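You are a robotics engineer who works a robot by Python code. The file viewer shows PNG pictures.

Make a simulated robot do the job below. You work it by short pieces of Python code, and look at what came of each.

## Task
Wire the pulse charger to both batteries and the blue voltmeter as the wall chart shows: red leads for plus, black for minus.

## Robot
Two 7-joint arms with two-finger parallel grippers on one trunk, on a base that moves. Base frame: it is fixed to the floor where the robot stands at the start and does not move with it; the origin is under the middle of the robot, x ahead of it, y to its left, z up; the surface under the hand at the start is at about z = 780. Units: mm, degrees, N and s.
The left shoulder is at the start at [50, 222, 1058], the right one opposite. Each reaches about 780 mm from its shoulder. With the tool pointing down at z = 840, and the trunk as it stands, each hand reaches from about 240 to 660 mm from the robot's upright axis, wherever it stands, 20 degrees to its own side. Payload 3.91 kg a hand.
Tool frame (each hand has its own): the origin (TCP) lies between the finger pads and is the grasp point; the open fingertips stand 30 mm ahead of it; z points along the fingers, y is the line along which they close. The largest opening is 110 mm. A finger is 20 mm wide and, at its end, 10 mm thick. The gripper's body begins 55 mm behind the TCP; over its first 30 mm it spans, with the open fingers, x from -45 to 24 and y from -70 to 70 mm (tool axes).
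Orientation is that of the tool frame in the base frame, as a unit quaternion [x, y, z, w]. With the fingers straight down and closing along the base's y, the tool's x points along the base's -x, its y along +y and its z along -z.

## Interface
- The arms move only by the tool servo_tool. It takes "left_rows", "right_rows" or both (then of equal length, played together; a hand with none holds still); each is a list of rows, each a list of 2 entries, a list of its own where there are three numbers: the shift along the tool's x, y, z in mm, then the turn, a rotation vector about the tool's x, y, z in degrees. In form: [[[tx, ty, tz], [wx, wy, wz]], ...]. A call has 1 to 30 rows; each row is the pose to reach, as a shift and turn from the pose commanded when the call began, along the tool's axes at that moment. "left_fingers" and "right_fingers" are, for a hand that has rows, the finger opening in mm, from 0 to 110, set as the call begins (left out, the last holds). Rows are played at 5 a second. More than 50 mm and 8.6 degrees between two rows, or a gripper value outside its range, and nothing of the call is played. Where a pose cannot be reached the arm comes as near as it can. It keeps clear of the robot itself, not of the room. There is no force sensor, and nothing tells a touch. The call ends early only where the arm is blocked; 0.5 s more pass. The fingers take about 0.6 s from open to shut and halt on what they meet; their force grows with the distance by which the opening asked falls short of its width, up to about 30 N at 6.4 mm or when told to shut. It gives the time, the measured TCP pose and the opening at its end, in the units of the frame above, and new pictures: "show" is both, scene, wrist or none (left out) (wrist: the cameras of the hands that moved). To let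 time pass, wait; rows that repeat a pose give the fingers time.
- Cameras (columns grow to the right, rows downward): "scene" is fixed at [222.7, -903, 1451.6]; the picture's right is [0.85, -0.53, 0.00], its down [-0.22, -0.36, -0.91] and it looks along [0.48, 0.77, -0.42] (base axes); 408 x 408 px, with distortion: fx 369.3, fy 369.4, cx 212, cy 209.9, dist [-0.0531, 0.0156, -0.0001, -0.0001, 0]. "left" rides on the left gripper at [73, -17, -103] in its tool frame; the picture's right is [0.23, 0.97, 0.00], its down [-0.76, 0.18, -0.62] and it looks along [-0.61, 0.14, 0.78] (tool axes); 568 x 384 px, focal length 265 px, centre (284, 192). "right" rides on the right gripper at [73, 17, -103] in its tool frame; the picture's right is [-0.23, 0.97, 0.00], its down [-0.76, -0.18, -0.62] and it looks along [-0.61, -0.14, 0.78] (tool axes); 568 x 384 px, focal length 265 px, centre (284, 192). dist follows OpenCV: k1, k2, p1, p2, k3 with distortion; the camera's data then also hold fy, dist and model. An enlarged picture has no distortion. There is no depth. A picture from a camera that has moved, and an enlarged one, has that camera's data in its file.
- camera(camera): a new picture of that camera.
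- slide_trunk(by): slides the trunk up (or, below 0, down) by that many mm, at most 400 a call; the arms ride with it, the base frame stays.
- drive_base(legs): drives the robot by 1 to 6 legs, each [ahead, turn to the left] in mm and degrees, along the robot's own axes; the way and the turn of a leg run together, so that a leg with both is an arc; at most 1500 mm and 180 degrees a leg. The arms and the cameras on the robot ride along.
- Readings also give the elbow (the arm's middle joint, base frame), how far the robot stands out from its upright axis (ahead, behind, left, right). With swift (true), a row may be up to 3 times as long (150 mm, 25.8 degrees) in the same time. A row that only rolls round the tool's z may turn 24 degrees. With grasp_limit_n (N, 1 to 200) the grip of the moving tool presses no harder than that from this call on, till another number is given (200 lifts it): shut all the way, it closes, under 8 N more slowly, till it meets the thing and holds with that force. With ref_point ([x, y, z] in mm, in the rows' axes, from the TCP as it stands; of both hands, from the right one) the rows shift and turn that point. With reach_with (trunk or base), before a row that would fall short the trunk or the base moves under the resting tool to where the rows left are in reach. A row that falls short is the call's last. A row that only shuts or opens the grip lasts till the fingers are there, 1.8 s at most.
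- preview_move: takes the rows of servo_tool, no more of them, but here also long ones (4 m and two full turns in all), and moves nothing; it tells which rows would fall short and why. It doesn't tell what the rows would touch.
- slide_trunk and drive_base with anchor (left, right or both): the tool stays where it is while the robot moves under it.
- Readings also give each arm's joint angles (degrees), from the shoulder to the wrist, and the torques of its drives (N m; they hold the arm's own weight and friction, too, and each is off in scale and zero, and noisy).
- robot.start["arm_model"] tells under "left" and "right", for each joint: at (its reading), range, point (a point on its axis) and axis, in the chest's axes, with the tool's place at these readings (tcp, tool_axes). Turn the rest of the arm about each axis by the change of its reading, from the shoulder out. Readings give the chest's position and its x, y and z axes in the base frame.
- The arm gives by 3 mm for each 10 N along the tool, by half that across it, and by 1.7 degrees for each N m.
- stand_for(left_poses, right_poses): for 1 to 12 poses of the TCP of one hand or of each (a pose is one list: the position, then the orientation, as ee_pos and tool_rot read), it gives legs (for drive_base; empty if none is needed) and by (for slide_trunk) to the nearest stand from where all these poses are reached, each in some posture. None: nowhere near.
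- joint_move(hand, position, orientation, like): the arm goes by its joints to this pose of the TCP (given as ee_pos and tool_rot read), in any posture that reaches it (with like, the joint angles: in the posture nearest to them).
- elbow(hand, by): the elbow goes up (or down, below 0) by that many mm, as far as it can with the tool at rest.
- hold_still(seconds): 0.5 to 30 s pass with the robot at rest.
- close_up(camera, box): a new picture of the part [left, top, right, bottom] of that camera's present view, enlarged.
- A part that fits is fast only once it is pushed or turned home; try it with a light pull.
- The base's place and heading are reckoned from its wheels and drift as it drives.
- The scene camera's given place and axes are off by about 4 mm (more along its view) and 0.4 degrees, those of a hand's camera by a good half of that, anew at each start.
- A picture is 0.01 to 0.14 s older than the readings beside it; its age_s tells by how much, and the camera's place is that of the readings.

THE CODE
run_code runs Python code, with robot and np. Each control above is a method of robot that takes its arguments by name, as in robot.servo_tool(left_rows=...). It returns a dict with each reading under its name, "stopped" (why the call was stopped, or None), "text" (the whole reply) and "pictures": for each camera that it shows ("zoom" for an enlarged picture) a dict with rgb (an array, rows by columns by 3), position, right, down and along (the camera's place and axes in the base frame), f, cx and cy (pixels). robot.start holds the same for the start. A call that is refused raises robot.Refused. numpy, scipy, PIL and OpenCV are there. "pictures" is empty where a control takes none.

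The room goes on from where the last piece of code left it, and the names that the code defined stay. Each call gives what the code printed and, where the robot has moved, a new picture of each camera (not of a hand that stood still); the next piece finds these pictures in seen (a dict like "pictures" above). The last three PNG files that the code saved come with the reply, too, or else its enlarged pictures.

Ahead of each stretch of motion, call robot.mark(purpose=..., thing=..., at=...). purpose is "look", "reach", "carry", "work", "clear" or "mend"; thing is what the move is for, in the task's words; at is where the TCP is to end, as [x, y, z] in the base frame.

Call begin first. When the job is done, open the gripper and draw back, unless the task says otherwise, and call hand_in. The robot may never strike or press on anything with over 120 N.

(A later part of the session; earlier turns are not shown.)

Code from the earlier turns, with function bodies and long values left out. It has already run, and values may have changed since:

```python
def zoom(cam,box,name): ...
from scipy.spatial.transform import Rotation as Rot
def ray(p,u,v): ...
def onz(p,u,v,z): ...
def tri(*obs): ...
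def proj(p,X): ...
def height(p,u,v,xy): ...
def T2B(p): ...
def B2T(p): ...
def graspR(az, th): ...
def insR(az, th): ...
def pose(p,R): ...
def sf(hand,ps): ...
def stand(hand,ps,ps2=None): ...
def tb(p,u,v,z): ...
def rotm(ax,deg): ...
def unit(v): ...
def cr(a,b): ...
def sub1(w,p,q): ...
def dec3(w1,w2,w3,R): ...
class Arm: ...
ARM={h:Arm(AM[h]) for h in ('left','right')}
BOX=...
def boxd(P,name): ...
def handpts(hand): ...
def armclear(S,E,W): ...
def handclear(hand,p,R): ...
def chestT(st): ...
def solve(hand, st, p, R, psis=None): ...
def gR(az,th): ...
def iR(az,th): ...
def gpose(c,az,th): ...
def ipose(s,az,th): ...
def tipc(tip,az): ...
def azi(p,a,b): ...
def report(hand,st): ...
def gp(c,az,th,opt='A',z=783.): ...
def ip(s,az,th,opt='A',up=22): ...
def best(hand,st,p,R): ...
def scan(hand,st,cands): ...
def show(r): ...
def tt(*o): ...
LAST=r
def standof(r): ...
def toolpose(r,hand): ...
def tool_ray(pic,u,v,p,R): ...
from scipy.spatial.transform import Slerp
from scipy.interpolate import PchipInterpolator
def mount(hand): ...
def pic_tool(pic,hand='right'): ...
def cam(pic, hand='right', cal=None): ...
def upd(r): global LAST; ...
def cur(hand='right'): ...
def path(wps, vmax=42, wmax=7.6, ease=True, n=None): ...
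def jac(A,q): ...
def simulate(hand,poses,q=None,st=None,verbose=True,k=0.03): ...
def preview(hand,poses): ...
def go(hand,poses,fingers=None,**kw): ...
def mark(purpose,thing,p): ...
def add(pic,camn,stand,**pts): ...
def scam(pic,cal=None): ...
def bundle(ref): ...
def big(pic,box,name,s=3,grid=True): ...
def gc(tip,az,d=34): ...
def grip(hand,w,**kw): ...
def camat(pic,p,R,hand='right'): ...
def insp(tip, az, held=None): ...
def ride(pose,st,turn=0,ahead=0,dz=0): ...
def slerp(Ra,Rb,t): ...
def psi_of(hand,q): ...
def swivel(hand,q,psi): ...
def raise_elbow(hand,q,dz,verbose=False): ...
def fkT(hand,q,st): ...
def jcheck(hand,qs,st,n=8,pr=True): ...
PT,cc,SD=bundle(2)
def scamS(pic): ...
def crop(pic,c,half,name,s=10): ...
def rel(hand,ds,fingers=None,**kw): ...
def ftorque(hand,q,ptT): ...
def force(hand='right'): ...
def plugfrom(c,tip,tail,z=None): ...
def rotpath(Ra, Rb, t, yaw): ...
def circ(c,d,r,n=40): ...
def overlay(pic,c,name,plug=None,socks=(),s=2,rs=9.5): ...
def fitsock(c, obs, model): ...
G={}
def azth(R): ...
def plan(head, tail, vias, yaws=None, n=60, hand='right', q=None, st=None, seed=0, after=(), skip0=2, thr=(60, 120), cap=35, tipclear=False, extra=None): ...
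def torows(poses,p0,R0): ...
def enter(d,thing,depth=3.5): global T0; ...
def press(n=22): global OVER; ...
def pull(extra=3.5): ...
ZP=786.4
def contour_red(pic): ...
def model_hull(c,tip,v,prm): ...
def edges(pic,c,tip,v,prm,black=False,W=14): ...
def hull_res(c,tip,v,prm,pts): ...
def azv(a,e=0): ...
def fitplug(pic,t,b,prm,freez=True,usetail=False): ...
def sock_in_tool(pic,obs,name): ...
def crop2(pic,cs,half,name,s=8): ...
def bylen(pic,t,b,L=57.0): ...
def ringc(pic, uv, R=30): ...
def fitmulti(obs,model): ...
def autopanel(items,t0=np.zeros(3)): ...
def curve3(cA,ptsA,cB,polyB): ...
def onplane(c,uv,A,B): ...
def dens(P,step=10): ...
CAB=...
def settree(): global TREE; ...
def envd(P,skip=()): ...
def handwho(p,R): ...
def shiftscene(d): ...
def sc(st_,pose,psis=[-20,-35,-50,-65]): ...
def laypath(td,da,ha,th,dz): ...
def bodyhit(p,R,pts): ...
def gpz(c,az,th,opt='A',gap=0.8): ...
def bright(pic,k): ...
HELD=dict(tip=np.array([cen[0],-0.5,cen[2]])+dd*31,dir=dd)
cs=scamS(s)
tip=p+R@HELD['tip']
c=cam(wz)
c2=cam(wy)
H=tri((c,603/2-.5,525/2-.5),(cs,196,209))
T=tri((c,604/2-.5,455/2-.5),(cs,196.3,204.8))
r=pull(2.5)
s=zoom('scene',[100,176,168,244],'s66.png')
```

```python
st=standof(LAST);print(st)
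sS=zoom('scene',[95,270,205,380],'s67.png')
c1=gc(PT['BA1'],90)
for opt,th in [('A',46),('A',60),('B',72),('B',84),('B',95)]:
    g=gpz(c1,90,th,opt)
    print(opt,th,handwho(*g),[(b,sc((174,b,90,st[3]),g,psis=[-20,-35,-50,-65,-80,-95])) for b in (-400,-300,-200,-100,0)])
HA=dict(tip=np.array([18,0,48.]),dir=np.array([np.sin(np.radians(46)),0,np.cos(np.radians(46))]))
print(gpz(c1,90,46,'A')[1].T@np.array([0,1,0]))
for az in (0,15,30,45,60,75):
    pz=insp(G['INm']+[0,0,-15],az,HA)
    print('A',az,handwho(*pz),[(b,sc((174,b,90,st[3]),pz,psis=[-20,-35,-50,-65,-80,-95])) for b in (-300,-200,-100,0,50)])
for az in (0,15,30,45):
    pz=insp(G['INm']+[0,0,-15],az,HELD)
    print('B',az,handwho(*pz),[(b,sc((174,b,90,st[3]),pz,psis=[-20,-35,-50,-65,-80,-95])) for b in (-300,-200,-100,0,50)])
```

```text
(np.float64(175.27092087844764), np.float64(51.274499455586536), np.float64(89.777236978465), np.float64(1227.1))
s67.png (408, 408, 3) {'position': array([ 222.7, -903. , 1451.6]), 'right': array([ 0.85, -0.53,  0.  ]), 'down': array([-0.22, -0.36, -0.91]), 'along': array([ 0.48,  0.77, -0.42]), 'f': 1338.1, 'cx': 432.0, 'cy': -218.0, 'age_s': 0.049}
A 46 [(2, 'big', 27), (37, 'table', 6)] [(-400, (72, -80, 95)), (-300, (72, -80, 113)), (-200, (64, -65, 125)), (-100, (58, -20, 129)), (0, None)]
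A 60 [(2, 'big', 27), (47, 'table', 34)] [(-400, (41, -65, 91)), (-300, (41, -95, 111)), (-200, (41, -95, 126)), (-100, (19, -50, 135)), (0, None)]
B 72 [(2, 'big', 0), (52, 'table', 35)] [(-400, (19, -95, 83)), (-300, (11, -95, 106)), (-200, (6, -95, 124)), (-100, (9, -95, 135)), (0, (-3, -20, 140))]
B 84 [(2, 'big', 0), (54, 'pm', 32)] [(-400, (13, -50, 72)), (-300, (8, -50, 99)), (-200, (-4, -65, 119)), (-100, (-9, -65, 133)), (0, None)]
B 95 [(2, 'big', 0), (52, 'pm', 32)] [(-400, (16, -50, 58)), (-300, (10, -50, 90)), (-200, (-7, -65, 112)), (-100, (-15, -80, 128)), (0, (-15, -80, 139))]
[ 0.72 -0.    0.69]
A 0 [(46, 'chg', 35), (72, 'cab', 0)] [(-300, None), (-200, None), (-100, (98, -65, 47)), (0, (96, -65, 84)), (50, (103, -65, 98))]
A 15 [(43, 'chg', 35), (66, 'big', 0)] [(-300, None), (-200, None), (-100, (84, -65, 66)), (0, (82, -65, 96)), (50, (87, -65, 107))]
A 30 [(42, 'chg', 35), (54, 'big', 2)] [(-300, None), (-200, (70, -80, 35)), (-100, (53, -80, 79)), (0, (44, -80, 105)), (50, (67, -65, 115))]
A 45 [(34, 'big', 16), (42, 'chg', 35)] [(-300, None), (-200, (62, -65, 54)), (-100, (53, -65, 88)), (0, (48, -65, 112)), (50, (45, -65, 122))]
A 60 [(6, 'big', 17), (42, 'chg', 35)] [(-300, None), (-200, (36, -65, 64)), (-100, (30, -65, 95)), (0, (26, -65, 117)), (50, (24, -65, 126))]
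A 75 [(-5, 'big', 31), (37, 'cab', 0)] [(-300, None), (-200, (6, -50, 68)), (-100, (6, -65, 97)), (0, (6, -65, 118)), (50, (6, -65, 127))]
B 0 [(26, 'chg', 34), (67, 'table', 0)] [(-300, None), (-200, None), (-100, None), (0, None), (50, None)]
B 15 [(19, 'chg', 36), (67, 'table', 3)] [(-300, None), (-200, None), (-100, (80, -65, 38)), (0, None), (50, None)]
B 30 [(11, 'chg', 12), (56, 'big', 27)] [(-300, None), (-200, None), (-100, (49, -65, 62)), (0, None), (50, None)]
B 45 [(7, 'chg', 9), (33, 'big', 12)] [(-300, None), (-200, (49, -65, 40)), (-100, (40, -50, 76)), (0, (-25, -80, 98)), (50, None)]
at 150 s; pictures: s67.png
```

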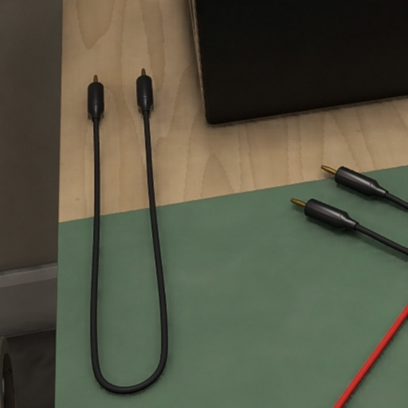

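```python
cS=scamS(sS);print(onz(cS,207,124,780),onz(cS,408,99,780),plugfrom(cS,(96,75),(96,121)),plugfrom(cS,(142.5,69),(146,116)))
for az,th in [(90,46),(82,46),(78,46),(90,42),(84,42),(80,42)]:
    g=gpz(c1,az,th,'A');print(az,th,handwho(*g),g[0])
    for b in (-150,-100,-70):
        print('   ',b,[(int(x[1]),x[2].round().tolist(),round(x[4])) for x in solve('right',(175,b,90,st[3]),*g,psis=[-20,-40,-60,-80])[:2]])
for az in (10,25,40):
    pz=insp(G['INm']+[0,0,-15],az,HA)
    for b in (-150,-100,-70):
        print('ins',az,b,[(int(x[1]),x[2].round().tolist(),round(x[4])) for x in solve('right',(175,b,90,st[3]),*pz,psis=[-20,-40,-60,-80])[:2]])
print(ARM['right'].rng.T,LAST['right_joint angles'],psi_of('right',np.array(LAST['right_joint angles'])),B2T(LAST['right_elbow']))
```

```text
[530.28  69.27 780.  ] [688.85  60.97 780.  ] (array([448.41, 145.19]), np.float64(88.75007759986357), np.float64(59.41058372741408)) (array([485.46, 144.06]), np.float64(89.49794157117951), np.float64(61.61868060420018))
90 46 [(2, 'big', 27), (37, 'table', 6)] [447.91  95.67 809.13]
    -150 [(-40, [45.0, 69.0, -126.0, 128.0, -36.0, -68.0, -60.0], 43), (-40, [45.0, 69.0, -126.0, 128.0, 144.0, 68.0, 120.0], 43)]
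    -100 [(-20, [-11.0, 73.0, -75.0, 129.0, -47.0, -62.0, -70.0], 58), (-20, [-11.0, 73.0, -75.0, 129.0, 133.0, 62.0, 110.0], 58)]
    -70 [(-20, [-63.0, 50.0, -18.0, 129.0, -52.0, -40.0, -90.0], 72), (-20, [-63.0, 50.0, -18.0, 129.0, 128.0, 40.0, 90.0], 72)]
82 46 [(8, 'big', 27), (37, 'table', 6)] [446.01  95.8  809.13]
    -150 [(-60, [26.0, 68.0, -105.0, 129.0, -32.0, -73.0, -64.0], 52), (-60, [26.0, 68.0, -105.0, 129.0, 148.0, 73.0, 116.0], 52)]
    -100 [(-20, [19.0, 69.0, -108.0, 130.0, -41.0, -77.0, -60.0], 38), (-20, [19.0, 69.0, -108.0, 130.0, 139.0, 77.0, 120.0], 38)]
    -70 [(-20, [-63.0, 42.0, -17.0, 130.0, -50.0, -42.0, -94.0], 84), (-20, [-63.0, 42.0, -17.0, 130.0, 130.0, 42.0, 86.0], 84)]
78 46 [(11, 'big', 27), (37, 'table', 6)] [445.07  95.97 809.13]
    -150 [(-60, [41.0, 63.0, -121.0, 129.0, -28.0, -80.0, -56.0], 36), (-80, [-1.0, 66.0, -74.0, 129.0, -32.0, -71.0, -72.0], 68)]
    -100 [(-40, [3.0, 68.0, -89.0, 130.0, -41.0, -77.0, -64.0], 51), (-40, [3.0, 68.0, -89.0, 130.0, 139.0, 77.0, 116.0], 51)]
    -70 [(-80, [-63.0, -18.0, 15.0, 130.0, 27.0, -24.0, 151.0], 90), (-80, [-63.0, -18.0, 15.0, 130.0, -153.0, 24.0, -29.0], 90)]
90 42 [(2, 'big', 27), (31, 'table', 6)] [447.91  93.71 808.11]
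    -150 [(-40, [28.0, 70.0, -110.0, 126.0, -43.0, -67.0, -62.0], 60), (-40, [28.0, 70.0, -110.0, 126.0, 137.0, 67.0, 118.0], 60)]
    -100 [(-20, [-39.0, 66.0, -45.0, 127.0, -55.0, -55.0, -73.0], 78), (-20, [-39.0, 66.0, -45.0, 127.0, 125.0, 55.0, 107.0], 78)]
    -70 [(-80, [-64.0, -12.0, 18.0, 127.0, 57.0, -25.0, 121.0], 81), (-80, [-64.0, -12.0, 18.0, 127.0, -123.0, 25.0, -59.0], 81)]
84 42 [(7, 'big', 27), (31, 'table', 6)] [446.28  93.8  808.11]
    -150 [(-60, [5.0, 68.0, -84.0, 127.0, -41.0, -68.0, -68.0], 72), (-60, [5.0, 68.0, -84.0, 127.0, 139.0, 68.0, 112.0], 72)]
    -100 [(-20, [-30.0, 65.0, -55.0, 128.0, -52.0, -63.0, -71.0], 80), (-20, [-30.0, 65.0, -55.0, 128.0, 128.0, 63.0, 109.0], 80)]
    -70 [(-80, [-62.0, -21.0, 20.0, 127.0, 55.0, -27.0, 119.0], 91), (-80, [-62.0, -21.0, 20.0, 127.0, -125.0, 27.0, -61.0], 91)]
80 42 [(11, 'big', 27), (31, 'table', 6)] [445.2   93.95 808.11]
    -150 [(-60, [26.0, 65.0, -108.0, 127.0, -37.0, -78.0, -60.0], 56), (-60, [26.0, 65.0, -108.0, 127.0, 143.0, 78.0, 120.0], 56)]
    -100 [(-20, [-17.0, 66.0, -70.0, 128.0, -50.0, -72.0, -67.0], 72), (-20, [-17.0, 66.0, -70.0, 128.0, 130.0, 72.0, 113.0], 72)]
    -70 [(-60, [-65.0, -13.0, 12.0, 128.0, 33.0, -16.0, 148.0], 97), (-60, [-65.0, -13.0, 12.0, 128.0, -147.0, 16.0, -32.0], 97)]
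ins 10 -150 [(-80, [73.0, 12.0, -102.0, 33.0, 49.0, -83.0, 114.0], 87), (-80, [73.0, 12.0, -102.0, 33.0, -131.0, 83.0, -66.0], 87)]
ins 10 -100 [(-80, [74.0, 24.0, -103.0, 60.0, 47.0, -92.0, 126.0], 71), (-80, [74.0, 24.0, -103.0, 60.0, -133.0, 92.0, -54.0], 71)]
ins 10 -70 [(-60, [86.0, 25.0, -126.0, 71.0, 63.0, -85.0, 138.0], 92), (-60, [86.0, 25.0, -126.0, 71.0, -117.0, 85.0, -42.0], 92)]
ins 25 -150 [(-80, [74.0, 24.0, -102.0, 56.0, 42.0, -80.0, 113.0], 50), (-80, [74.0, 24.0, -102.0, 56.0, -138.0, 80.0, -67.0], 50)]
ins 25 -100 [(-80, [74.0, 33.0, -104.0, 75.0, 40.0, -87.0, 121.0], 57), (-80, [74.0, 33.0, -104.0, 75.0, -140.0, 87.0, -59.0], 57)]
ins 25 -70 [(-80, [74.0, 37.0, -105.0, 84.0, 39.0, -90.0, 126.0], 54), (-80, [74.0, 37.0, -105.0, 84.0, -141.0, 90.0, -54.0], 54)]
ins 40 -150 [(-60, [86.0, 29.0, -125.0, 70.0, 48.0, -66.0, 117.0], 67), (-60, [86.0, 29.0, -125.0, 70.0, -132.0, 66.0, -63.0], 67)]
ins 40 -100 [(-80, [74.0, 40.0, -104.0, 86.0, 32.0, -79.0, 114.0], 45), (-60, [89.0, 35.0, -128.0, 86.0, 44.0, -71.0, 126.0], 63)]
ins 40 -70 [(-80, [73.0, 44.0, -105.0, 94.0, 30.0, -83.0, 118.0], 42), (-60, [90.0, 38.0, -130.0, 94.0, 41.0, -74.0, 130.0], 62)]
[[ -66.  -23. -147.    2. -164. -115. -172.]
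 [ 170.  147.  147.  144.  164.  115.  172.]] [73.5, 11.2, -136.4, 64.1, -129.0, 112.6, 153.1] -52.3688275958794 [ 442.96  377.21 1126.6 ]
at 150 s; pictures: none, as the robot has not moved
```

```python
BOX['big']=([528,66,775],[697,320,975],0);BOX['lid']=([520,60,972],[705,326,1008],0)
def dens(P,step=14):
    P=np.array(P,float);return np.vstack([np.linspace(a,b,max(2,int(np.linalg.norm(b-a)/step)+1)) for a,b in zip(P,P[1:])])
CAB['3']=dens([[515,526,870],[515,526,930],[530,528,975],[580,530,1000],[650,530,1010],[700,520,1025],[760,500,980],[820,480,930],[833,476,890],[833,476,840]]);settree()
p,R=cur();Ry=rotm(R[:,1],-12)@R;print(azth(R),azth(Ry))
RET=path([(p,R),(p-R[:,2]*34+[0,0,3],rotm(R[:,1],-4)@R),(p-R[:,2]*62+[0,0,28],Ry)])
o=simulate('right',RET)
```

```text
(np.float64(8.141119921186075), np.float64(6.078564062540374)) (np.float64(8.141119921186075), np.float64(18.07837383733233))
0 [465. 518. 889.] [  74.   10. -134.   66. -128.  114.  154.] err 0 0 arm 105 hand 44 lim 1 [ 437.  381. 1133.]
1 [437. 514. 907.] [  78.   11. -130.   73. -124.  115.  155.] err 0 0 arm 121 hand 78 lim 0 [ 440.  386. 1153.]
2 [428. 513. 920.] [  81.   12. -128.   77. -122.  115.  155.] err 0 0 arm 132 hand 94 lim 0 [ 445.  389. 1168.]
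at 150 s; pictures: none, as the robot has not moved
```

```python
RET=path([(p,R),(p-R[:,2]*20+[0,0,2],rotm(R[:,1],-3)@R),(p-R[:,2]*52+[0,0,28],rotm(R[:,1],-20)@R)])
o=simulate('right',RET);qR=o[-1][0]
c1=gc([448.4,144],89)
g=gpz(c1,85,44,'A',gap=1);pre=(g[0]-g[1][:,2]*38+[0,0,10],g[1])
RES={}
for D in (200,260,330):
    h,st2=ride(RET[-1],st,ahead=-D);print('D',D,h[0].round())
    RES[D]=plan([h],[pre],[([360,150,900],[440,300,1000]),([380,20,880],[440,160,980])],n=50,q=qR,st=st2,after=path([pre,g]),thr=(20,120))
```

```text
0 [468. 519. 891.] [  75.   11. -134.   67. -128.  114.  154.] err 0 0 arm 105 hand 42 lim 1 [ 441.  381. 1136.]
1 [450. 516. 901.] [  78.   13. -130.   73. -125.  113.  154.] err 0 0 arm 116 hand 64 lim 2 [ 450.  385. 1153.]
2 [439. 515. 913.] [  81.   16. -126.   79. -123.  111.  154.] err 0 0 arm 127 hand 82 lim 4 [ 463.  386. 1170.]
3 [438. 514. 919.] [  83.   17. -125.   82. -122.  110.  154.] err 0 0 arm 132 hand 88 lim 5 [ 472.  385. 1179.]
D 200 [437. 314. 919.]
-1144 {'N': 14, 'yaw': 77, 'arm': 9, 'hand': 50, 'tip': 90, 'lim': 0, 'err': np.float64(40.1), 'psi': -64, 'q': [71.0, 43.0, -147.0, 135.0, -164.0, 91.0, 146.0]}
-1167 {'N': 15, 'yaw': 77, 'arm': 9, 'hand': 43, 'tip': 59, 'lim': 0, 'err': np.float64(40.8), 'psi': -64, 'q': [71.0, 43.0, -147.0, 135.0, -164.0, 91.0, 145.0]}
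-1327 {'N': 16, 'yaw': 77, 'arm': 10, 'hand': 31, 'tip': 51, 'lim': 0, 'err': np.float64(46.0), 'psi': -64, 'q': [70.0, 43.0, -147.0, 135.0, -164.0, 91.0, 145.0]}
[([437.0, 314.0, 919.0], [8.0, 26.0]), ([411.0, 251.0, 956.0], [29.0, 40.0]), ([416.0, 68.0, 910.0], [62.0, 49.0]), ([444.0, 68.0, 845.0], [85.0, 44.0])]
D 260 [437. 254. 919.]
-2236 {'N': 16, 'yaw': 77, 'arm': 34, 'hand': 47, 'tip': 83, 'lim': 0, 'err': np.float64(77.2), 'psi': -54, 'q': [75.0, 48.0, -147.0, 129.0, -164.0, 80.0, 138.0]}
-2249 {'N': 12, 'yaw': 77, 'arm': 34, 'hand': 63, 'tip': 106, 'lim': 0, 'err': np.float64(77.8), 'psi': -54, 'q': [75.0, 48.0, -147.0, 129.0, -164.0, 80.0, 138.0]}
-2249 {'N': 12, 'yaw': 77, 'arm': 34, 'hand': 63, 'tip': 79, 'lim': 0, 'err': np.float64(77.8), 'psi': -54, 'q': [75.0, 48.0, -147.0, 129.0, -164.0, 80.0, 138.0]}
[([437.0, 254.0, 919.0], [8.0, 26.0]), ([425.0, 240.0, 966.0], [23.0, 57.0]), ([430.0, 73.0, 913.0], [75.0, 28.0]), ([444.0, 68.0, 845.0], [85.0, 44.0])]
D 330 [437. 184. 919.]
-2083 {'N': 12, 'yaw': 77, 'arm': 58, 'hand': 63, 'tip': 106, 'lim': 0, 'err': np.float64(72.3), 'psi': -50, 'q': [80.0, 46.0, -147.0, 120.0, -164.0, 68.0, 136.0]}
-2090 {'N': 18, 'yaw': 77, 'arm': 58, 'hand': 55, 'tip': 109, 'lim': 0, 'err': np.float64(72.3), 'psi': -50, 'q': [80.0, 46.0, -147.0, 120.0, -164.0, 68.0, 136.0]}
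-2097 {'N': 21, 'yaw': 77, 'arm': 58, 'hand': 50, 'tip': 60, 'lim': 0, 'err': np.float64(72.3), 'psi': -50, 'q': [80.0, 46.0, -147.0, 120.0, -164.0, 68.0, 136.0]}
[([437.0, 184.0, 919.0], [8.0, 26.0]), ([366.0, 153.0, 958.0], [45.0, 38.0]), ([386.0, 83.0, 919.0], [62.0, 45.0]), ([444.0, 68.0, 845.0], [85.0, 44.0])]
at 150 s; pictures: none, as the robot has not moved
```

```python
def jline(q0,q1,st_,n=16,verbose=True):
    A=ARM['right'];c,C=chestT(st_);out=[]
    for u in np.linspace(0,1,n):
        q=np.array(q0)*(1-u)+np.array(q1)*u;pc,Rc,J,P=jac(A,q);p=c+C@pc;R=C@Rc
        out.append((p,R,armclear(c+C@P[1],c+C@P[3],c+C@P[5]),handclear('right',p,R)))
        if verbose: print(p.round(),np.round(azth(R)),round(out[-1][2]),round(out[-1][3]))
    return out
for D in (200,260):
    h,st2=ride(RET[-1],st,ahead=-D)
    for off in ([0,0,0],[-20,0,50],[-40,0,100]):
        tp=pre[0]+off
        for x in solve('right',st2,tp,pre[1],psis=[-35,-50,-65,-80]):
            if x[2][5]<0 and x[3]>5 and x[4]>25:
                o=jline(qR,x[2],st2,verbose=False);print(D,off,x[1],x[2].round(),'arm',round(min(y[2] for y in o)),'hand',round(min(y[3] for y in o)),'minz',round(min(y[0][2] for y in o)),'mina',round(min(y[0][0] for y in o)),'maxa',round(max(y[0][0] for y in o)))
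```

```text
200 [0, 0, 0] -35 [  31.   73. -116.  136.  -40.  -77.  -63.] arm -30 hand 27 minz 753 mina 230 maxa 444
200 [0, 0, 0] -50 [-16.  73. -65. 136. -42. -67. -75.] arm -34 hand 31 minz 751 mina 183 maxa 444
200 [0, 0, 0] -65 [-44.  63. -33. 136. -41. -58. -86.] arm -35 hand 31 minz 759 mina 146 maxa 444
200 [0, 0, 0] -80 [ -55.   51.  -18.  136.  -38.  -49. -100.] arm -52 hand 31 minz 766 mina 107 maxa 444
200 [0, 0, 0] -50 [164. 107. 116. 136. -42. -67. -75.] arm 96 hand 31 minz 800 mina 278 maxa 553
260 [0, 0, 0] -65 [  36.   72. -107.  133.  -28.  -70.  -69.] arm -8 hand 31 minz 770 mina 223 maxa 444
260 [0, 0, 0] -80 [ -6.  70. -61. 133. -28. -63. -82.] arm -8 hand 31 minz 767 mina 176 maxa 444
260 [0, 0, 0] -50 [  66.   64. -141.  133.  -26.  -76.  -56.] arm -4 hand 31 minz 773 mina 254 maxa 444
at 150 s; pictures: none, as the robot has not moved
```

```python
for D in (330,400,470):
    h,st2=ride(RET[-1],st,ahead=-D)
    for off in ([0,0,0],[-10,-20,50]):
        tp=pre[0]+off
        for x in solve('right',st2,tp,pre[1],psis=[-35,-50,-65,-80,-95,-110]):
            if x[3]>3 and x[4]>15 and x[2][0]<130:
                o=jline(qR,x[2],st2,verbose=False);print(D,off,x[1],x[2].round(),round(x[4]),'arm',round(min(y[2] for y in o)),'hand',round(min(y[3] for y in o)),'minz',round(min(y[0][2] for y in o)),'mina',round(min(y[0][0] for y in o)),'maxa',round(max(y[0][0] for y in o)))
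```

```text
330 [0, 0, 0] -65 [  64.   64. -126.  126.  -15.  -66.  -65.] 95 arm 26 hand 31 minz 788 mina 241 maxa 444
330 [0, 0, 0] -80 [ 32.  68. -89. 126. -15. -62. -79.] 104 arm 27 hand 31 minz 783 mina 202 maxa 444
330 [0, 0, 0] -95 [  1.  64. -53. 126. -14. -59. -94.] 107 arm 33 hand 31 minz 784 mina 159 maxa 444
330 [0, 0, 0] -110 [ -16.   54.  -31.  126.  -12.  -56. -110.] 107 arm 34 hand 31 minz 787 mina 120 maxa 444
330 [-10, -20, 50] -65 [  77.   66. -136.  138.  -11.  -72.  -65.] 120 arm 41 hand 49 minz 802 mina 241 maxa 437
330 [-10, -20, 50] -80 [ 41.  73. -96. 138. -11. -69. -80.] 126 arm 35 hand 49 minz 792 mina 200 maxa 437
330 [-10, -20, 50] -95 [ -0.  69. -51. 138. -11. -67. -95.] 130 arm 35 hand 49 minz 789 mina 155 maxa 437
330 [-10, -20, 50] -110 [ -20.   58.  -28.  138.   -9.  -64. -111.] 130 arm 35 hand 49 minz 791 mina 114 maxa 437
400 [0, 0, 0] -80 [ 50.  63. -98. 116.  -4. -57. -81.] 107 arm 68 hand 31 minz 796 mina 211 maxa 444
400 [0, 0, 0] -95 [ 23.  61. -66. 116.  -3. -57. -96.] 107 arm 75 hand 31 minz 794 mina 169 maxa 444
400 [0, 0, 0] -110 [   4.   53.  -42.  116.   -2.  -56. -112.] 107 arm 84 hand 31 minz 797 mina 131 maxa 444
400 [0, 0, 0] -65 [  73.   58. -127.  116.   -4.  -58.  -66.] 102 arm 65 hand 31 minz 800 mina 243 maxa 444
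400 [-10, -20, 50] -80 [  59.   67. -104.  128.    1.  -64.  -82.] 130 arm 75 hand 49 minz 807 mina 207 maxa 436
400 [-10, -20, 50] -95 [ 26.  66. -66. 128.   1. -64. -97.] 130 arm 79 hand 49 minz 803 mina 163 maxa 436
400 [-10, -20, 50] -110 [   3.   57.  -40.  128.    1.  -65. -112.] 130 arm 86 hand 49 minz 801 mina 124 maxa 436
400 [-10, -20, 50] -65 [  85.   60. -134.  128.    0.  -64.  -66.] 127 arm 76 hand 49 minz 815 mina 240 maxa 436
470 [0, 0, 0] -80 [  58.   55. -100.  104.    6.  -51.  -85.] 107 arm 107 hand 31 minz 806 mina 212 maxa 444
470 [0, 0, 0] -95 [  38.   55.  -74.  104.    6.  -52. -100.] 107 arm 107 hand 31 minz 804 mina 174 maxa 444
470 [0, 0, 0] -110 [  21.   49.  -51.  104.    6.  -53. -115.] 107 arm 107 hand 31 minz 807 mina 137 maxa 444
470 [0, 0, 0] -65 [  76.   51. -124.  104.    5.  -50.  -69.] 107 arm 101 hand 31 minz 807 mina 241 maxa 444
470 [0, 0, 0] -50 [  89.   43. -143.  104.    3.  -49.  -53.] 106 arm 99 hand 31 minz 808 mina 262 maxa 444
470 [-10, -20, 50] -80 [  66.   60. -104.  116.   10.  -58.  -86.] 130 arm 117 hand 49 minz 816 mina 207 maxa 436
470 [-10, -20, 50] -95 [  41.   60.  -74.  116.   10.  -60. -100.] 130 arm 126 hand 49 minz 813 mina 167 maxa 436
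470 [-10, -20, 50] -110 [  21.   54.  -49.  116.    9.  -62. -115.] 130 arm 130 hand 49 minz 810 mina 131 maxa 436
470 [-10, -20, 50] -65 [  87.   54. -130.  116.   10.  -56.  -70.] 130 arm 114 hand 49 minz 823 mina 236 maxa 436
at 150 s; pictures: none, as the robot has not moved
```

```python
mark('clear','black plug in METER minus',RET[-1][0])
r=grip('right',30)
r=go('right',RET)
D=360
h,st2=ride(cur(),standof(LAST),ahead=-D)
mark('reach','black lead on the front strip',pre[0])
r=upd(robot.drive_base(legs=[[-D,0]]));print(r['text'][:300]);st=standof(LAST);print(st,cur()[0],LAST['right_joint angles'])
s=zoom('scene',[100,176,168,244],'s68.png')
```

```text
open 30.4 [488.85 523.37 888.4 ] None
t 151.8 stop None at [437.3 513.9 919.9] err [-0.6 -0.6  0.5] 0.4 open 30.4 q [82.4, 17.4, -124.7, 82.0, -121.9, 110.5, 154.1] elb [ 471.  384. 1181.] chest z 1227.6
clock: 153.9
left_ee_pos: [11.8, -90.1, 1315.4]
left_tool_rot: [-0.578, 0.816, 0.001, 0.002]
left_opening: 110.0
left_joint angles: [141.4, 41.1, -83.5, 116.3, 144.3, -105.1, 85.3]
left_joint torques: [5.54, -0.69, 2.48, -4.66, -0.01, 0.02, 0.17]
left_elbow: [-254.4, -30.8, 1416.8]
right_ee_pos: [45
(np.float64(170.31464272835657), np.float64(-311.8369645701295), np.float64(89.82428536439525), np.float64(1227.2)) [433.83 149.91 920.2 ] [82.3, 17.4, -124.7, 81.9, -122.0, 110.5, 154.1]
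s68.png (408, 408, 3) {'position': array([ 222.7, -903. , 1451.6]), 'right': array([ 0.85, -0.53,  0.  ]), 'down': array([-0.22, -0.36, -0.91]), 'along': array([ 0.48,  0.77, -0.42]), 'f': 2198.4, 'cx': 670.2, 'cy': 203.1, 'age_s': 0.042}
at 154 s; pictures: scene, right, left, s68.png
```

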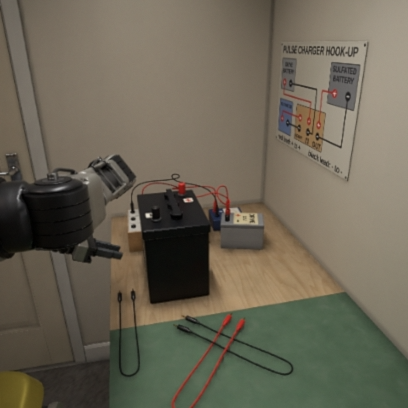

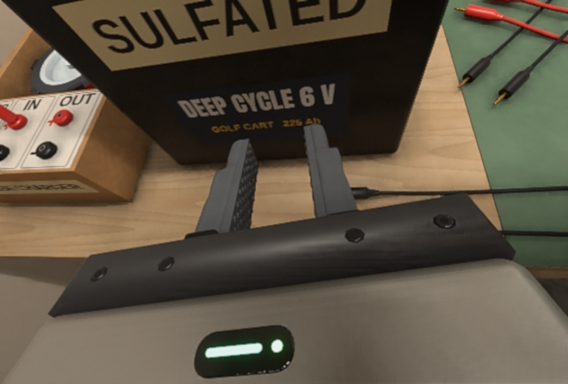

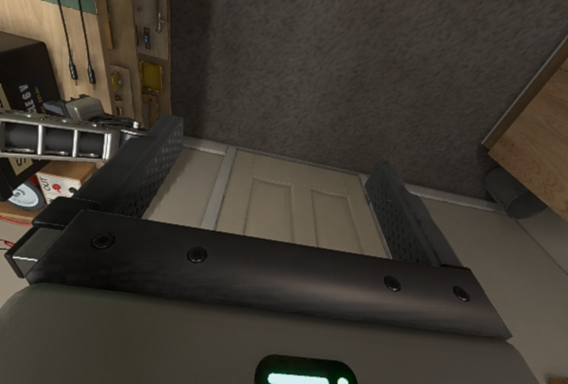

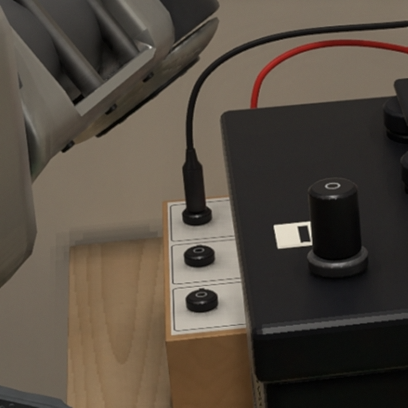

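```python
def wristpath(q0,q1,pts,st_,n=24):
    A=ARM['right'];c,C=chestT(st_);P=np.array(pts,float);s=np.r_[0,np.cumsum(np.linalg.norm(np.diff(P,axis=0),axis=1))];fp=PchipInterpolator(s/s[-1],P);out=[];Q=[]
    for u in np.linspace(0,1,n+1)[1:]:
        q=np.array(q0)*(1-u)+np.array(q1)*u;pt=C.T@(fp(u)-c)
        for it in range(20):
            pc,Rc,J,_=jac(A,q);q[:4]+=np.degrees(np.linalg.pinv(J[:3,:4])@((pt-pc)/300))*0.7
        pc,Rc,J,_=jac(A,q);out.append((c+C@pc,C@Rc));Q.append(q.copy())
    return out,np.array(Q)
q0=np.array(LAST['right_joint angles'],float)
pre=(g[0]-g[1][:,2]*38+[-4,0,14],g[1])
sol=[x for x in solve('right',st,*pre,psis=[-65,-80,-95]) if x[2][5]<0 and x[2][0]<130]
for x in sol: print(x[1],x[2].round(),x[3],x[4])
q1=[x for x in sol if x[1]==-80][0][2]
W,Q=wristpath(q0,q1,[cur()[0],[420,130,860],pre[0]],st,n=22)
o=simulate('right',W)
print(Q.round());print([round(np.degrees(Rot.from_matrix(a[1]@b[1].T).magnitude()),1) for a,b in zip(W,W[1:])])
print(preview('right',W))
```

```text
-80 [ 43.  66. -95. 123.  -9. -61. -80.] 21.218567113686873 106.66727695088542
-95 [ 13.  63. -60. 123.  -8. -59. -95.] 21.218567113686873 109.46032993099698
-65 [  70.   61. -127.  123.   -9.  -63.  -65.] 19.615940491814882 99.4579840076629
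0 [431. 150. 913.] [  84.   22. -122.   85. -118.  104.  143.] err 0 0 arm 112 hand 102 lim 11 [ 489.   17. 1189.]
1 [429. 149. 905.] [  85.   26. -119.   87. -114.   97.  132.] err 0 0 arm 102 hand 86 lim 18 [ 510.   10. 1194.]
2 [427. 148. 898.] [  85.   31. -115.   88. -109.   90.  121.] err 0 0 arm 92 hand 63 lim 25 [ 532.   -1. 1196.]
3 [425. 146. 891.] [  84.   36. -112.   89. -105.   83.  111.] err 0 0 arm 78 hand 40 lim 32 [ 555.  -14. 1194.]
4 [424. 145. 885.] [  82.   41. -109.   89. -101.   76.  100.] err 0 0 arm 62 hand 20 lim 38 [ 576.  -31. 1189.]
5 [422. 143. 879.] [  80.   46. -105.   90.  -96.   69.   90.] err 0 0 arm 41 hand 4 lim 42 [ 596.  -49. 1183.]
6 [422. 140. 873.] [  76.   51. -102.   90.  -92.   62.   80.] err 0 0 arm 24 hand -10 lim 45 [ 613.  -68. 1175.]
7 [421. 138. 869.] [  72.   55. -100.   91.  -87.   54.   70.] err 0 0 arm 3 hand -15 lim 47 [ 627.  -88. 1168.]
8 [420. 135. 865.] [ 68.  59. -97.  92. -83.  47.  60.] err 0 0 arm -12 hand -22 lim 50 [ 638. -107. 1162.]
9 [420. 133. 862.] [ 64.  62. -94.  94. -78.  39.  51.] err 0 0 arm -32 hand -32 lim 50 [ 647. -124. 1156.]
10 [420. 130. 860.] [ 59.  65. -92.  96. -75.  31.  42.] err 0 0 arm -47 hand -47 lim 48 [ 654. -140. 1152.]
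11 [420. 127. 858.] [ 54.  67. -90.  98. -72.  23.  34.] err 0 0 arm -43 hand -43 lim 46 [ 659. -154. 1148.]
12 [421. 123. 857.] [ 50.  69. -89. 100. -72.  14.  28.] err 0 0 arm -23 hand -36 lim 44 [ 663. -165. 1145.]
13 [422. 119. 855.] [ 51.  70. -93. 103. -80.   5.  33.] err 0 0 arm -3 hand -35 lim 41 [ 665. -170. 1149.]
14 [423. 114. 854.] [  69.   68. -119.  105.  -61.  -10.   14.] err 0 0 arm 15 hand -32 lim 28 [ 663. -149. 1172.]
15 [425. 108. 853.] [  73.   67. -126.  108.  -52.  -19.    2.] err 0 0 arm 33 hand -27 lim 21 [ 661. -143. 1177.]
16 [426. 102. 852.] [  74.   66. -130.  111.  -44.  -28.   -9.] err 0 0 arm 49 hand -20 lim 17 [ 660. -139. 1178.]
17 [429.  96. 851.] [  74.   66. -132.  114.  -37.  -35.  -21.] err 0 0 arm 64 hand -10 lim 15 [ 658. -136. 1177.]
18 [431.  90. 850.] [  74.   64. -132.  116.  -30.  -43.  -31.] err 0 0 arm 78 hand -4 lim 15 [ 655. -131. 1175.]
19 [434.  83. 850.] [  74.   63. -133.  119.  -23.  -50.  -42.] err 0 0 arm 89 hand 9 lim 14 [ 652. -126. 1173.]
20 [437.  76. 849.] [  74.   62. -133.  121.  -16.  -57.  -52.] err 0 0 arm 94 hand 24 lim 14 [ 648. -119. 1171.]
21 [440.  68. 849.] [  74.   60. -132.  123.   -9.  -63.  -62.] err 0 0 arm 98 hand 33 lim 15 [ 643. -111. 1170.]
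[[  85.   21. -123.   85. -117.  103.  143.]
 [  87.   25. -121.   87. -112.   95.  133.]
 [  88.   30. -120.   88. -107.   87.  122.]
 [  88.   35. -119.   89. -101.   79.  112.]
 [  88.   40. -117.   89.  -96.   72.  101.]
 [  87.   45. -116.   90.  -91.   64.   90.]
 [  85.   49. -115.   90.  -86.   56.   80.]
 [  82.   54. -113.   91.  -81.   48.   69.]
 [  79.   58. -112.   92.  -76.   40.   58.]
 [  76.   61. -111.   94.  -71.   33.   48.]
 [  72.   64. -110.   96.  -65.   25.   37.]
 [  68.   66. -108.   98.  -60.   17.   27.]
 [  64.   68. -107.  100.  -55.    9.   16.]
 [  61.   69. -106.  103.  -50.    2.    5.]
 [  58.   70. -105.  105.  -45.   -6.   -5.]
 [  54.   70. -104.  108.  -40.  -14.  -16.]
 [  52.   70. -103.  111.  -34.  -22.  -27.]
 [  49.   70. -102.  114.  -29.  -30.  -37.]
 [  47.   70. -100.  116.  -24.  -37.  -48.]
 [  45.   69.  -99.  119.  -19.  -45.  -59.]
 [  44.   68.  -97.  121.  -14.  -53.  -69.]
 [  43.   66.  -95.  123.   -9.  -61.  -80.]]
[np.float64(13.7), np.float64(12.9), np.float64(12.3), np.float64(11.6), np.float64(11.0), np.float64(10.3), np.float64(9.6), np.float64(8.9), np.float64(8.2), np.float64(7.7), np.float64(7.1), np.float64(6.7), np.float64(6.3), np.float64(6.2), np.float64(6.2), np.float64(6.4), np.float64(6.7), np.float64(7.1), np.float64(7.7), np.float64(8.2), np.float64(8.8)]
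every row is in reach
at 154 s; pictures: scene
```

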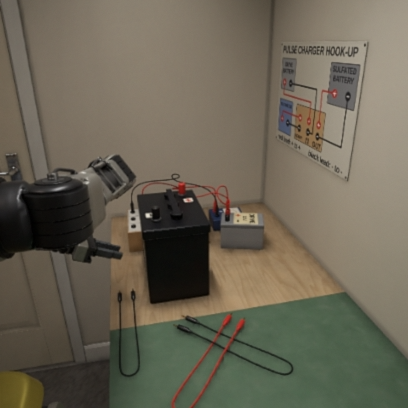

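```python
def resamp(W,start,vmax=42,wmax=7.9):
    wps=[start]+list(W);P=np.array([w[0] for w in wps]);Rs=Rot.from_matrix([w[1] for w in wps])
    d=np.maximum(np.linalg.norm(np.diff(P,axis=0),axis=1)/vmax,np.degrees((Rs[1:]*Rs[:-1].inv()).magnitude())/wmax)+1e-4
    s=np.r_[0,np.cumsum(d)];N=int(np.ceil(s[-1]+0.9));w=np.ones(N);w[0]=0.6;w[-1]=0.45;u=np.minimum(np.cumsum(w)/w.sum()*s[-1],s[-1])
    pp=PchipInterpolator(s,P)(u);rr=Slerp(s,Rs)(u);return [(pp[i],rr[i].as_matrix()) for i in range(N)]
rng=np.random.default_rng(1);res=[]
for i in range(60):
    v1=rng.uniform([300,20,820],[400,150,920]);v2=rng.uniform([300,-20,820],[400,90,900]);q1=sol[rng.integers(len(sol))][2]
    W,Q=wristpath(q0,q1,[cur()[0],v1,v2,pre[0]],st,n=30);W[-1]=pre;PP=resamp(W,cur())
    o=simulate('right',PP+path([pre,g]),verbose=0);N=len(PP)
    ac=min(x[3] for x in o);hc=min(x[4] for x in o[:N]);lim=min(x[5] for x in o[2:]);err=max(max(x[1],x[2]) for x in o)
    L=sum(np.linalg.norm(a[0]-b[0]) for a,b in zip(PP,PP[1:]))
    res.append((min(ac,45)+min(hc,33)+2*min(lim,8)-N-err*30-L*0.05,PP,dict(N=N,arm=round(ac),hand=round(hc),lim=round(lim),err=round(err,1),L=round(L),v1=v1.round(),v2=v2.round(),q=o[-1][0].round())))
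res.sort(key=lambda x:-x[0])
for x in res[:5]: print(round(x[0]),x[2])
PP=res[0][1];o=simulate('right',PP,verbose=2);print(preview('right',PP))
```

```text
14 {'N': 30, 'arm': 21, 'hand': 23, 'lim': 13, 'err': np.float64(0.0), 'L': 330, 'v1': array([302.,  84., 917.]), 'v2': array([329.,  62., 855.]), 'q': array([  57.,   59., -114.,  111.,  -10.,  -56.,  -68.])}
10 {'N': 29, 'arm': 20, 'hand': 18, 'lim': 12, 'err': np.float64(0.0), 'L': 304, 'v1': array([328.,  48., 884.]), 'v2': array([381.,  86., 832.]), 'q': array([  67.,   55., -127.,  111.,  -10.,  -57.,  -60.])}
8 {'N': 29, 'arm': 20, 'hand': 20, 'lim': 9, 'err': np.float64(0.1), 'L': 330, 'v1': array([336.,  32., 880.]), 'v2': array([326.,   9., 843.]), 'q': array([  67.,   56., -126.,  111.,  -10.,  -57.,  -61.])}
7 {'N': 30, 'arm': 15, 'hand': 22, 'lim': 13, 'err': np.float64(0.0), 'L': 325, 'v1': array([378., 100., 912.]), 'v2': array([304.,  38., 857.]), 'q': array([  57.,   59., -114.,  111.,  -10.,  -56.,  -68.])}
5 {'N': 31, 'arm': 19, 'hand': 19, 'lim': 12, 'err': np.float64(0.0), 'L': 366, 'v1': array([350.,  25., 903.]), 'v2': array([305.,  71., 885.]), 'q': array([  55.,   59., -112.,  111.,  -10.,  -56.,  -69.])}
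0 [428. 148. 920.] [  84.   19. -124.   85. -121.  109.  152.] err 0 0 arm 117 hand 108 lim 6 [ 474.   21. 1185.]
2 [407. 141. 920.] [  86.   22. -121.   91. -117.  102.  142.] err 0 0 arm 121 hand 118 lim 13 [ 490.   18. 1198.]
4 [386. 134. 920.] [  87.   26. -116.   95. -112.   96.  132.] err 0 0 arm 122 hand 118 lim 19 [ 509.   11. 1206.]
6 [367. 127. 920.] [  87.   31. -112.   98. -107.   88.  120.] err 0 0 arm 117 hand 113 lim 27 [ 530.    2. 1208.]
8 [348. 120. 920.] [  86.   36. -108.  100. -102.   80.  108.] err 0 0 arm 110 hand 105 lim 35 [ 553.  -12. 1203.]
10 [332. 112. 919.] [  83.   42. -103.  102.  -96.   72.   95.] err 0 0 arm 98 hand 96 lim 42 [ 576.  -30. 1193.]
12 [318. 104. 919.] [ 78.  47. -99. 103. -90.  62.  81.] err 0 0 arm 83 hand 91 lim 41 [ 599.  -52. 1179.]
14 [307.  95. 918.] [ 71.  53. -94. 105. -82.  51.  66.] err 0 0 arm 62 hand 86 lim 39 [ 619.  -80. 1162.]
16 [302.  86. 917.] [ 62.  59. -89. 107. -74.  38.  47.] err 0 0 arm 32 hand 47 lim 37 [ 637. -112. 1146.]
18 [308.  72. 895.] [ 46.  63. -83. 109. -64.  21.  23.] err 0 0 arm 23 hand 23 lim 35 [ 650. -153. 1124.]
20 [326.  63. 857.] [ 35.  65. -83. 110. -67.   1.  11.] err 0 0 arm 59 hand 50 lim 34 [ 653. -179. 1109.]
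22 [347.  62. 853.] [  51.   65. -108.  115.  -52.  -23.   -9.] err 0 0 arm 91 hand 33 lim 29 [ 655. -157. 1133.]
24 [373.  63. 851.] [  55.   65. -114.  119.  -37.  -38.  -31.] err 0 0 arm 107 hand 35 lim 25 [ 655. -153. 1139.]
26 [402.  65. 850.] [  58.   65. -116.  122.  -24.  -50.  -50.] err 0 0 arm 111 hand 40 lim 22 [ 655. -147. 1143.]
28 [433.  67. 849.] [  61.   64. -117.  123.  -12.  -60.  -67.] err 0 0 arm 104 hand 37 lim 21 [ 653. -140. 1148.]
29 [440.  68. 849.] [  61.   64. -116.  123.   -9.  -62.  -70.] err 0 0 arm 102 hand 33 lim 21 [ 653. -139. 1149.]
every row is in reach
at 154 s; pictures: scene
```

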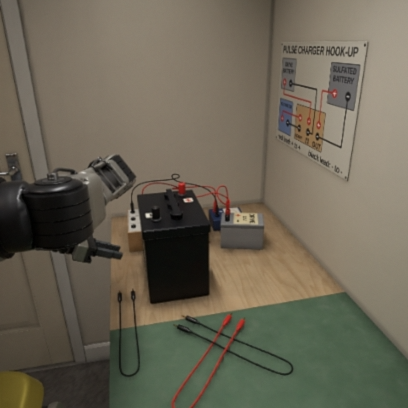

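```python
res=[]
for i in range(60):
    v1=rng.uniform([280,0,870],[350,80,930]);v2=rng.uniform([290,-10,850],[370,50,890]);q1=sol[rng.integers(len(sol))][2]
    W,Q=wristpath(q0,q1,[cur()[0],v1,v2,pre[0]],st,n=30);W[-1]=pre;PP=resamp(W,cur())
    o=simulate('right',PP+path([pre,g]),verbose=0);N=len(PP)
    ac=min(x[3] for x in o);hc=min(x[4] for x in o[:N]);lim=min(x[5] for x in o[2:]);err=max(max(x[1],x[2]) for x in o)
    L=sum(np.linalg.norm(a[0]-b[0]) for a,b in zip(PP,PP[1:]))
    res.append((min(ac,45)+min(hc,33)+2*min(lim,8)-N-err*30-L*0.05,PP,dict(N=N,arm=round(ac),hand=round(hc),lim=round(lim),err=round(err,1),L=round(L),v1=v1.round(),v2=v2.round(),q=o[-1][0].round())))
res.sort(key=lambda x:-x[0])
for x in res[:5]: print(round(x[0]),x[2])
PP=res[0][1];o=simulate('right',PP,verbose=2);print(preview('right',PP))
```

```text
44 {'N': 31, 'arm': 48, 'hand': 33, 'lim': 12, 'err': np.float64(0.0), 'L': 372, 'v1': array([289.,  26., 927.]), 'v2': array([367.,  50., 852.]), 'q': array([  56.,   59., -112.,  111.,  -10.,  -56.,  -69.])}
43 {'N': 30, 'arm': 50, 'hand': 33, 'lim': 12, 'err': np.float64(0.0), 'L': 405, 'v1': array([305.,  44., 926.]), 'v2': array([290.,  -0., 879.]), 'q': array([  65.,   56., -124.,  111.,  -10.,  -57.,  -62.])}
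42 {'N': 31, 'arm': 50, 'hand': 33, 'lim': 12, 'err': np.float64(0.0), 'L': 412, 'v1': array([282.,  13., 915.]), 'v2': array([297.,   9., 860.]), 'q': array([  56.,   59., -113.,  111.,  -10.,  -56.,  -69.])}
41 {'N': 31, 'arm': 42, 'hand': 33, 'lim': 12, 'err': np.float64(0.0), 'L': 368, 'v1': array([315.,  14., 919.]), 'v2': array([317.,  31., 859.]), 'q': array([  55.,   59., -111.,  111.,  -10.,  -56.,  -69.])}
41 {'N': 30, 'arm': 41, 'hand': 33, 'lim': 11, 'err': np.float64(0.0), 'L': 375, 'v1': array([344.,  12., 928.]), 'v2': array([311.,  44., 886.]), 'q': array([  67.,   55., -127.,  111.,  -10.,  -57.,  -60.])}
0 [428. 146. 921.] [  84.   19. -124.   86. -121.  109.  152.] err 0 0 arm 117 hand 107 lim 6 [ 475.   21. 1185.]
2 [408. 131. 922.] [  87.   23. -121.   94. -117.  103.  143.] err 0 0 arm 122 hand 116 lim 12 [ 493.   17. 1200.]
4 [387. 115. 923.] [  88.   27. -118.  101. -113.   97.  134.] err 0 0 arm 126 hand 117 lim 18 [ 513.   10. 1209.]
6 [367.  99. 924.] [  89.   32. -114.  105. -108.   90.  123.] err 0 0 arm 124 hand 116 lim 25 [ 536.   -1. 1213.]
8 [348.  83. 925.] [  87.   38. -110.  109. -103.   82.  111.] err 0 0 arm 121 hand 114 lim 33 [ 560.  -16. 1209.]
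10 [330.  68. 926.] [  85.   44. -106.  111.  -97.   74.   99.] err 0 0 arm 113 hand 107 lim 33 [ 585.  -36. 1200.]
12 [315.  54. 926.] [  80.   50. -102.  113.  -91.   64.   85.] err 0 0 arm 102 hand 102 lim 31 [ 608.  -60. 1187.]
14 [302.  41. 926.] [ 73.  56. -98. 114. -84.  53.  69.] err 0 0 arm 81 hand 99 lim 30 [ 629.  -89. 1173.]
16 [293.  31. 927.] [ 65.  62. -94. 116. -75.  40.  51.] err 0 0 arm 56 hand 64 lim 28 [ 646. -122. 1158.]
18 [289.  26. 927.] [ 53.  67. -89. 118. -65.  26.  29.] err 0 0 arm 48 hand 48 lim 26 [ 658. -154. 1145.]
20 [303.  30. 907.] [ 37.  69. -81. 119. -59.   9.   9.] err 0 0 arm 66 hand 65 lim 25 [ 664. -186. 1130.]
22 [333.  39. 873.] [ 45.  69. -99. 119. -59. -12.   0.] err 0 0 arm 90 hand 49 lim 25 [ 664. -178. 1137.]
24 [362.  48. 853.] [  50.   68. -109.  119.  -44.  -29.  -22.] err 0 0 arm 108 hand 34 lim 25 [ 661. -167. 1139.]
26 [389.  55. 850.] [  54.   67. -113.  122.  -31.  -43.  -42.] err 0 0 arm 116 hand 40 lim 22 [ 659. -160. 1142.]
28 [418.  63. 849.] [  57.   66. -114.  123.  -18.  -54.  -60.] err 0 0 arm 111 hand 40 lim 21 [ 656. -151. 1144.]
30 [440.  68. 849.] [  59.   64. -114.  123.   -9.  -62.  -72.] err 0 0 arm 103 hand 33 lim 21 [ 653. -143. 1146.]
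every row is in reach
at 154 s; pictures: scene
```

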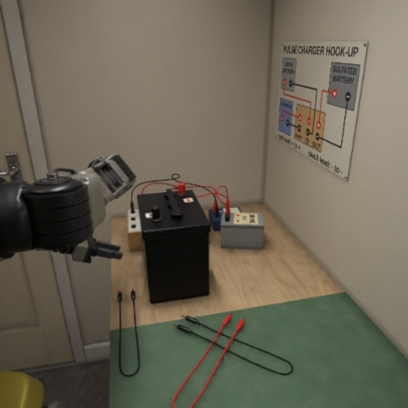

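```python
PP=res[1][1];pv=preview('right',PP);print(pv)
if 'every row' in pv:
    mark('reach','black lead on the front strip',pre[0]);r=go('right',PP)
    w=robot.camera(camera='right')['pictures']['right'];overlay(w,cam(w),'w69.png',(np.array([448.4,144,ZP]),np.array([0.02,1,0])))
```

```text
every row is in reach
t 160.4 stop None at [440.1  70.2 845.8] err [-0.1  2.  -3.4] 0.7 open 30.4 q [67.2, 62.1, -123.7, 122.4, -8.6, -61.9, -67.2] elb [ 650. -123. 1157.] chest z 1227.6
at 160 s; pictures: scene, right, w69.png
```

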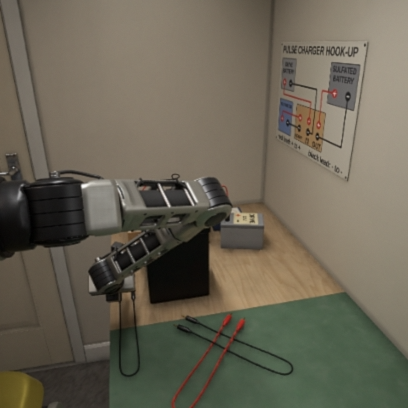

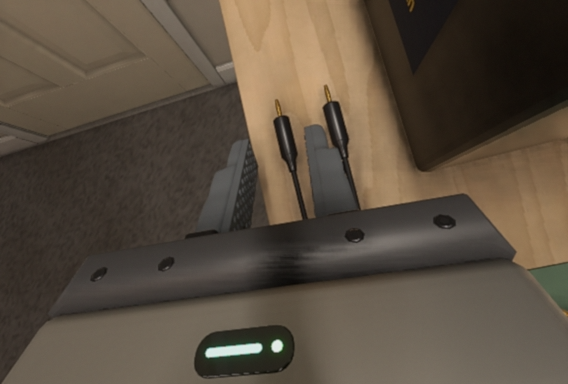

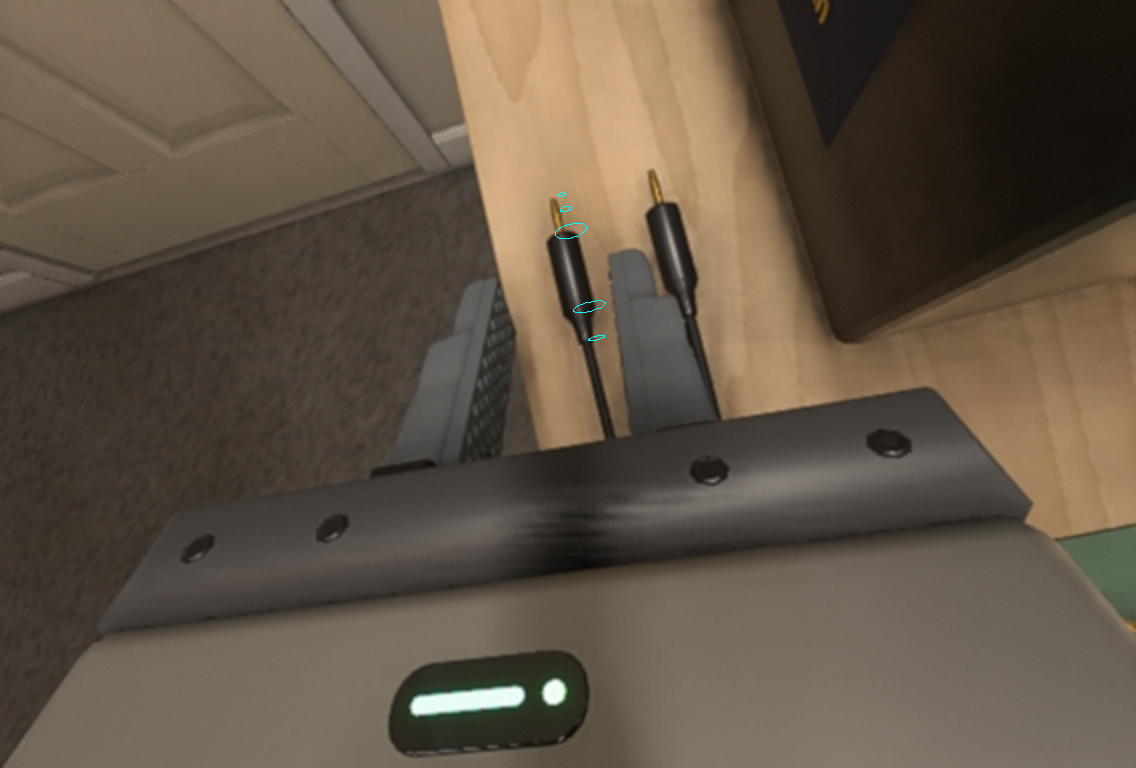

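```python
wz=zoom('right',[250,70,400,180],'w70.png');c=cam(wz);print(pic_tool(wz)[0],cur()[0])
```

```text
w70.png (384, 568, 3) {'position': array([ 445.9, -104.1,  972.6]), 'right': array([ 0.83, -0.54, -0.16]), 'down': array([-0.56, -0.82, -0.11]), 'along': array([-0.07,  0.18, -0.98]), 'f': 926.5, 'cx': 140.9, 'cy': 425.9, 'age_s': 0.045}
[440.77  71.27 848.31] [440.07  70.16 845.8 ]
at 160 s; pictures: w70.png
```

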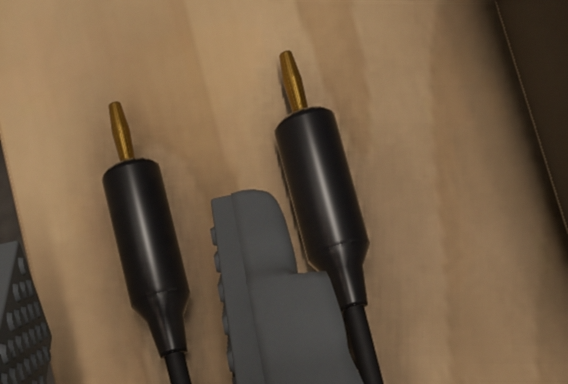

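```python
rr=robot.camera(camera='right');print([k for k in rr.keys()])
print(plugfrom(c,(114,102),(175,352)),plugfrom(c,(285.5,51),(354,303)));print(bylen(wz,(114,102),(175,352)))
```

```text
['stopped', 'text', 'taken', 'pictures']
(array([444.85, 143.15]), np.float64(89.13891442436487), np.float64(56.96046382249619)) (array([482.72, 142.4 ]), np.float64(88.96670786287667), np.float64(56.44273274109118))
(array([444.84, 143.22, 786.27]), array([443.99,  86.23, 786.27]), np.float64(62.036469658316946), array([ 6.15, -2.15, 94.87]), array([-33.67,   1.75,  54.27]))
at 160 s; pictures: none, as the robot has not moved
```

```python
LAST=dict(LAST);LAST['right_ee_pos']=list(T2B(np.array([440.5,70.3,848.3])))
g=gpz(gc([444.85,143.2],89.1),86,44,'A',gap=1.2);print(g[0],handwho(*g))
mark('reach','black lead on the front strip',g[0])
r=go('right',path([cur(),(g[0]-g[1][:,2]*12+[0,0,6],g[1]),g],vmax=22),fingers=26)
wz=zoom('right',[228,60,348,160],'w71.png');c=cam(wz);print(pic_tool(wz)[0])
```

```text
[443.3   94.61 809.03] [(16, 'big', 27), (35, 'table', 6)]
t 161.7 stop None at [442.5  95.5 807.7] err [-0.8  0.9 -1.3] 0.6 open 25.7 q [63.0, 56.2, -122.3, 111.1, -11.5, -57.6, -63.0] elb [ 634. -106. 1141.] chest z 1227.7
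w71.png (384, 568, 3) {'position': array([455.1, -84.5, 932.8]), 'right': array([ 0.83, -0.53, -0.16]), 'down': array([-0.55, -0.83, -0.12]), 'along': array([-0.07,  0.19, -0.98]), 'f': 1019.1, 'cx': 268.6, 'cy': 506.9, 'age_s': 0.033}
[443.06  94.72 808.89]
at 162 s; pictures: scene, right, w71.png
```

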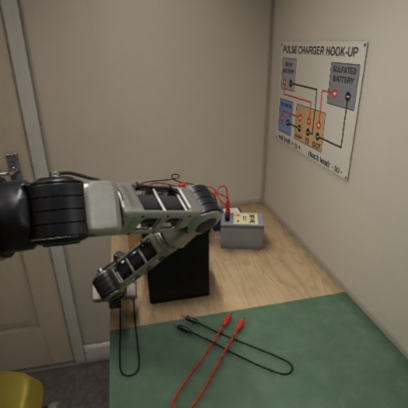

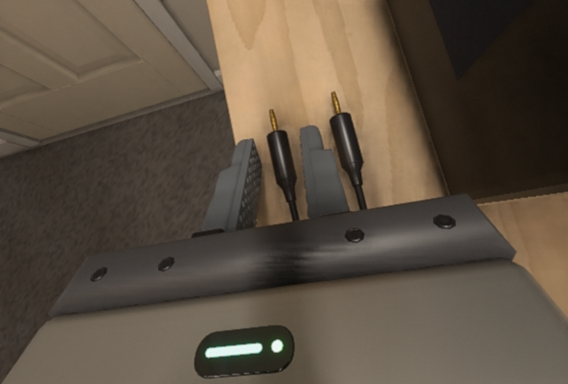

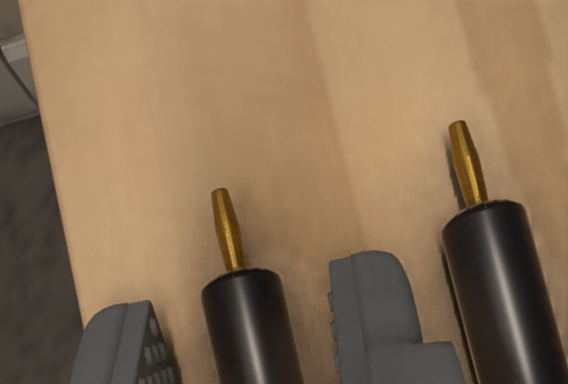

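```python
w=robot.camera(camera='right')['pictures']['right'];print(bylen(w,(272,109),(291.5,203)))
A_=onz(c,219,188,ZP);p,R=pic_tool(wz);print(A_,R.T@(A_-p),R.T@np.array([0,1,0]))
r=grip('right',0)
wz=zoom('right',[228,70,324,134],'w72.png');c=cam(wz);p,R=pic_tool(wz)
```

```text
(array([445.61, 140.51, 788.96]), array([443.6 ,  83.54, 788.96]), np.float64(19.924087640277094), array([17.11, -1.01, 46.97]), array([-22.1 ,   1.32,   5.66]))
[444.84 142.   786.4 ] [16.24 -1.91 49.77] [ 0.69 -0.08  0.72]
open 11.0 [442.43  95.42 807.6 ] None
w72.png (384, 568, 3) {'position': array([455. , -84.5, 932.7]), 'right': array([ 0.83, -0.53, -0.16]), 'down': array([-0.55, -0.83, -0.12]), 'along': array([-0.07,  0.19, -0.98]), 'f': 1570.2, 'cx': 331.3, 'cy': 724.5, 'age_s': 0.051}
at 162 s; pictures: scene, right, w72.png
```

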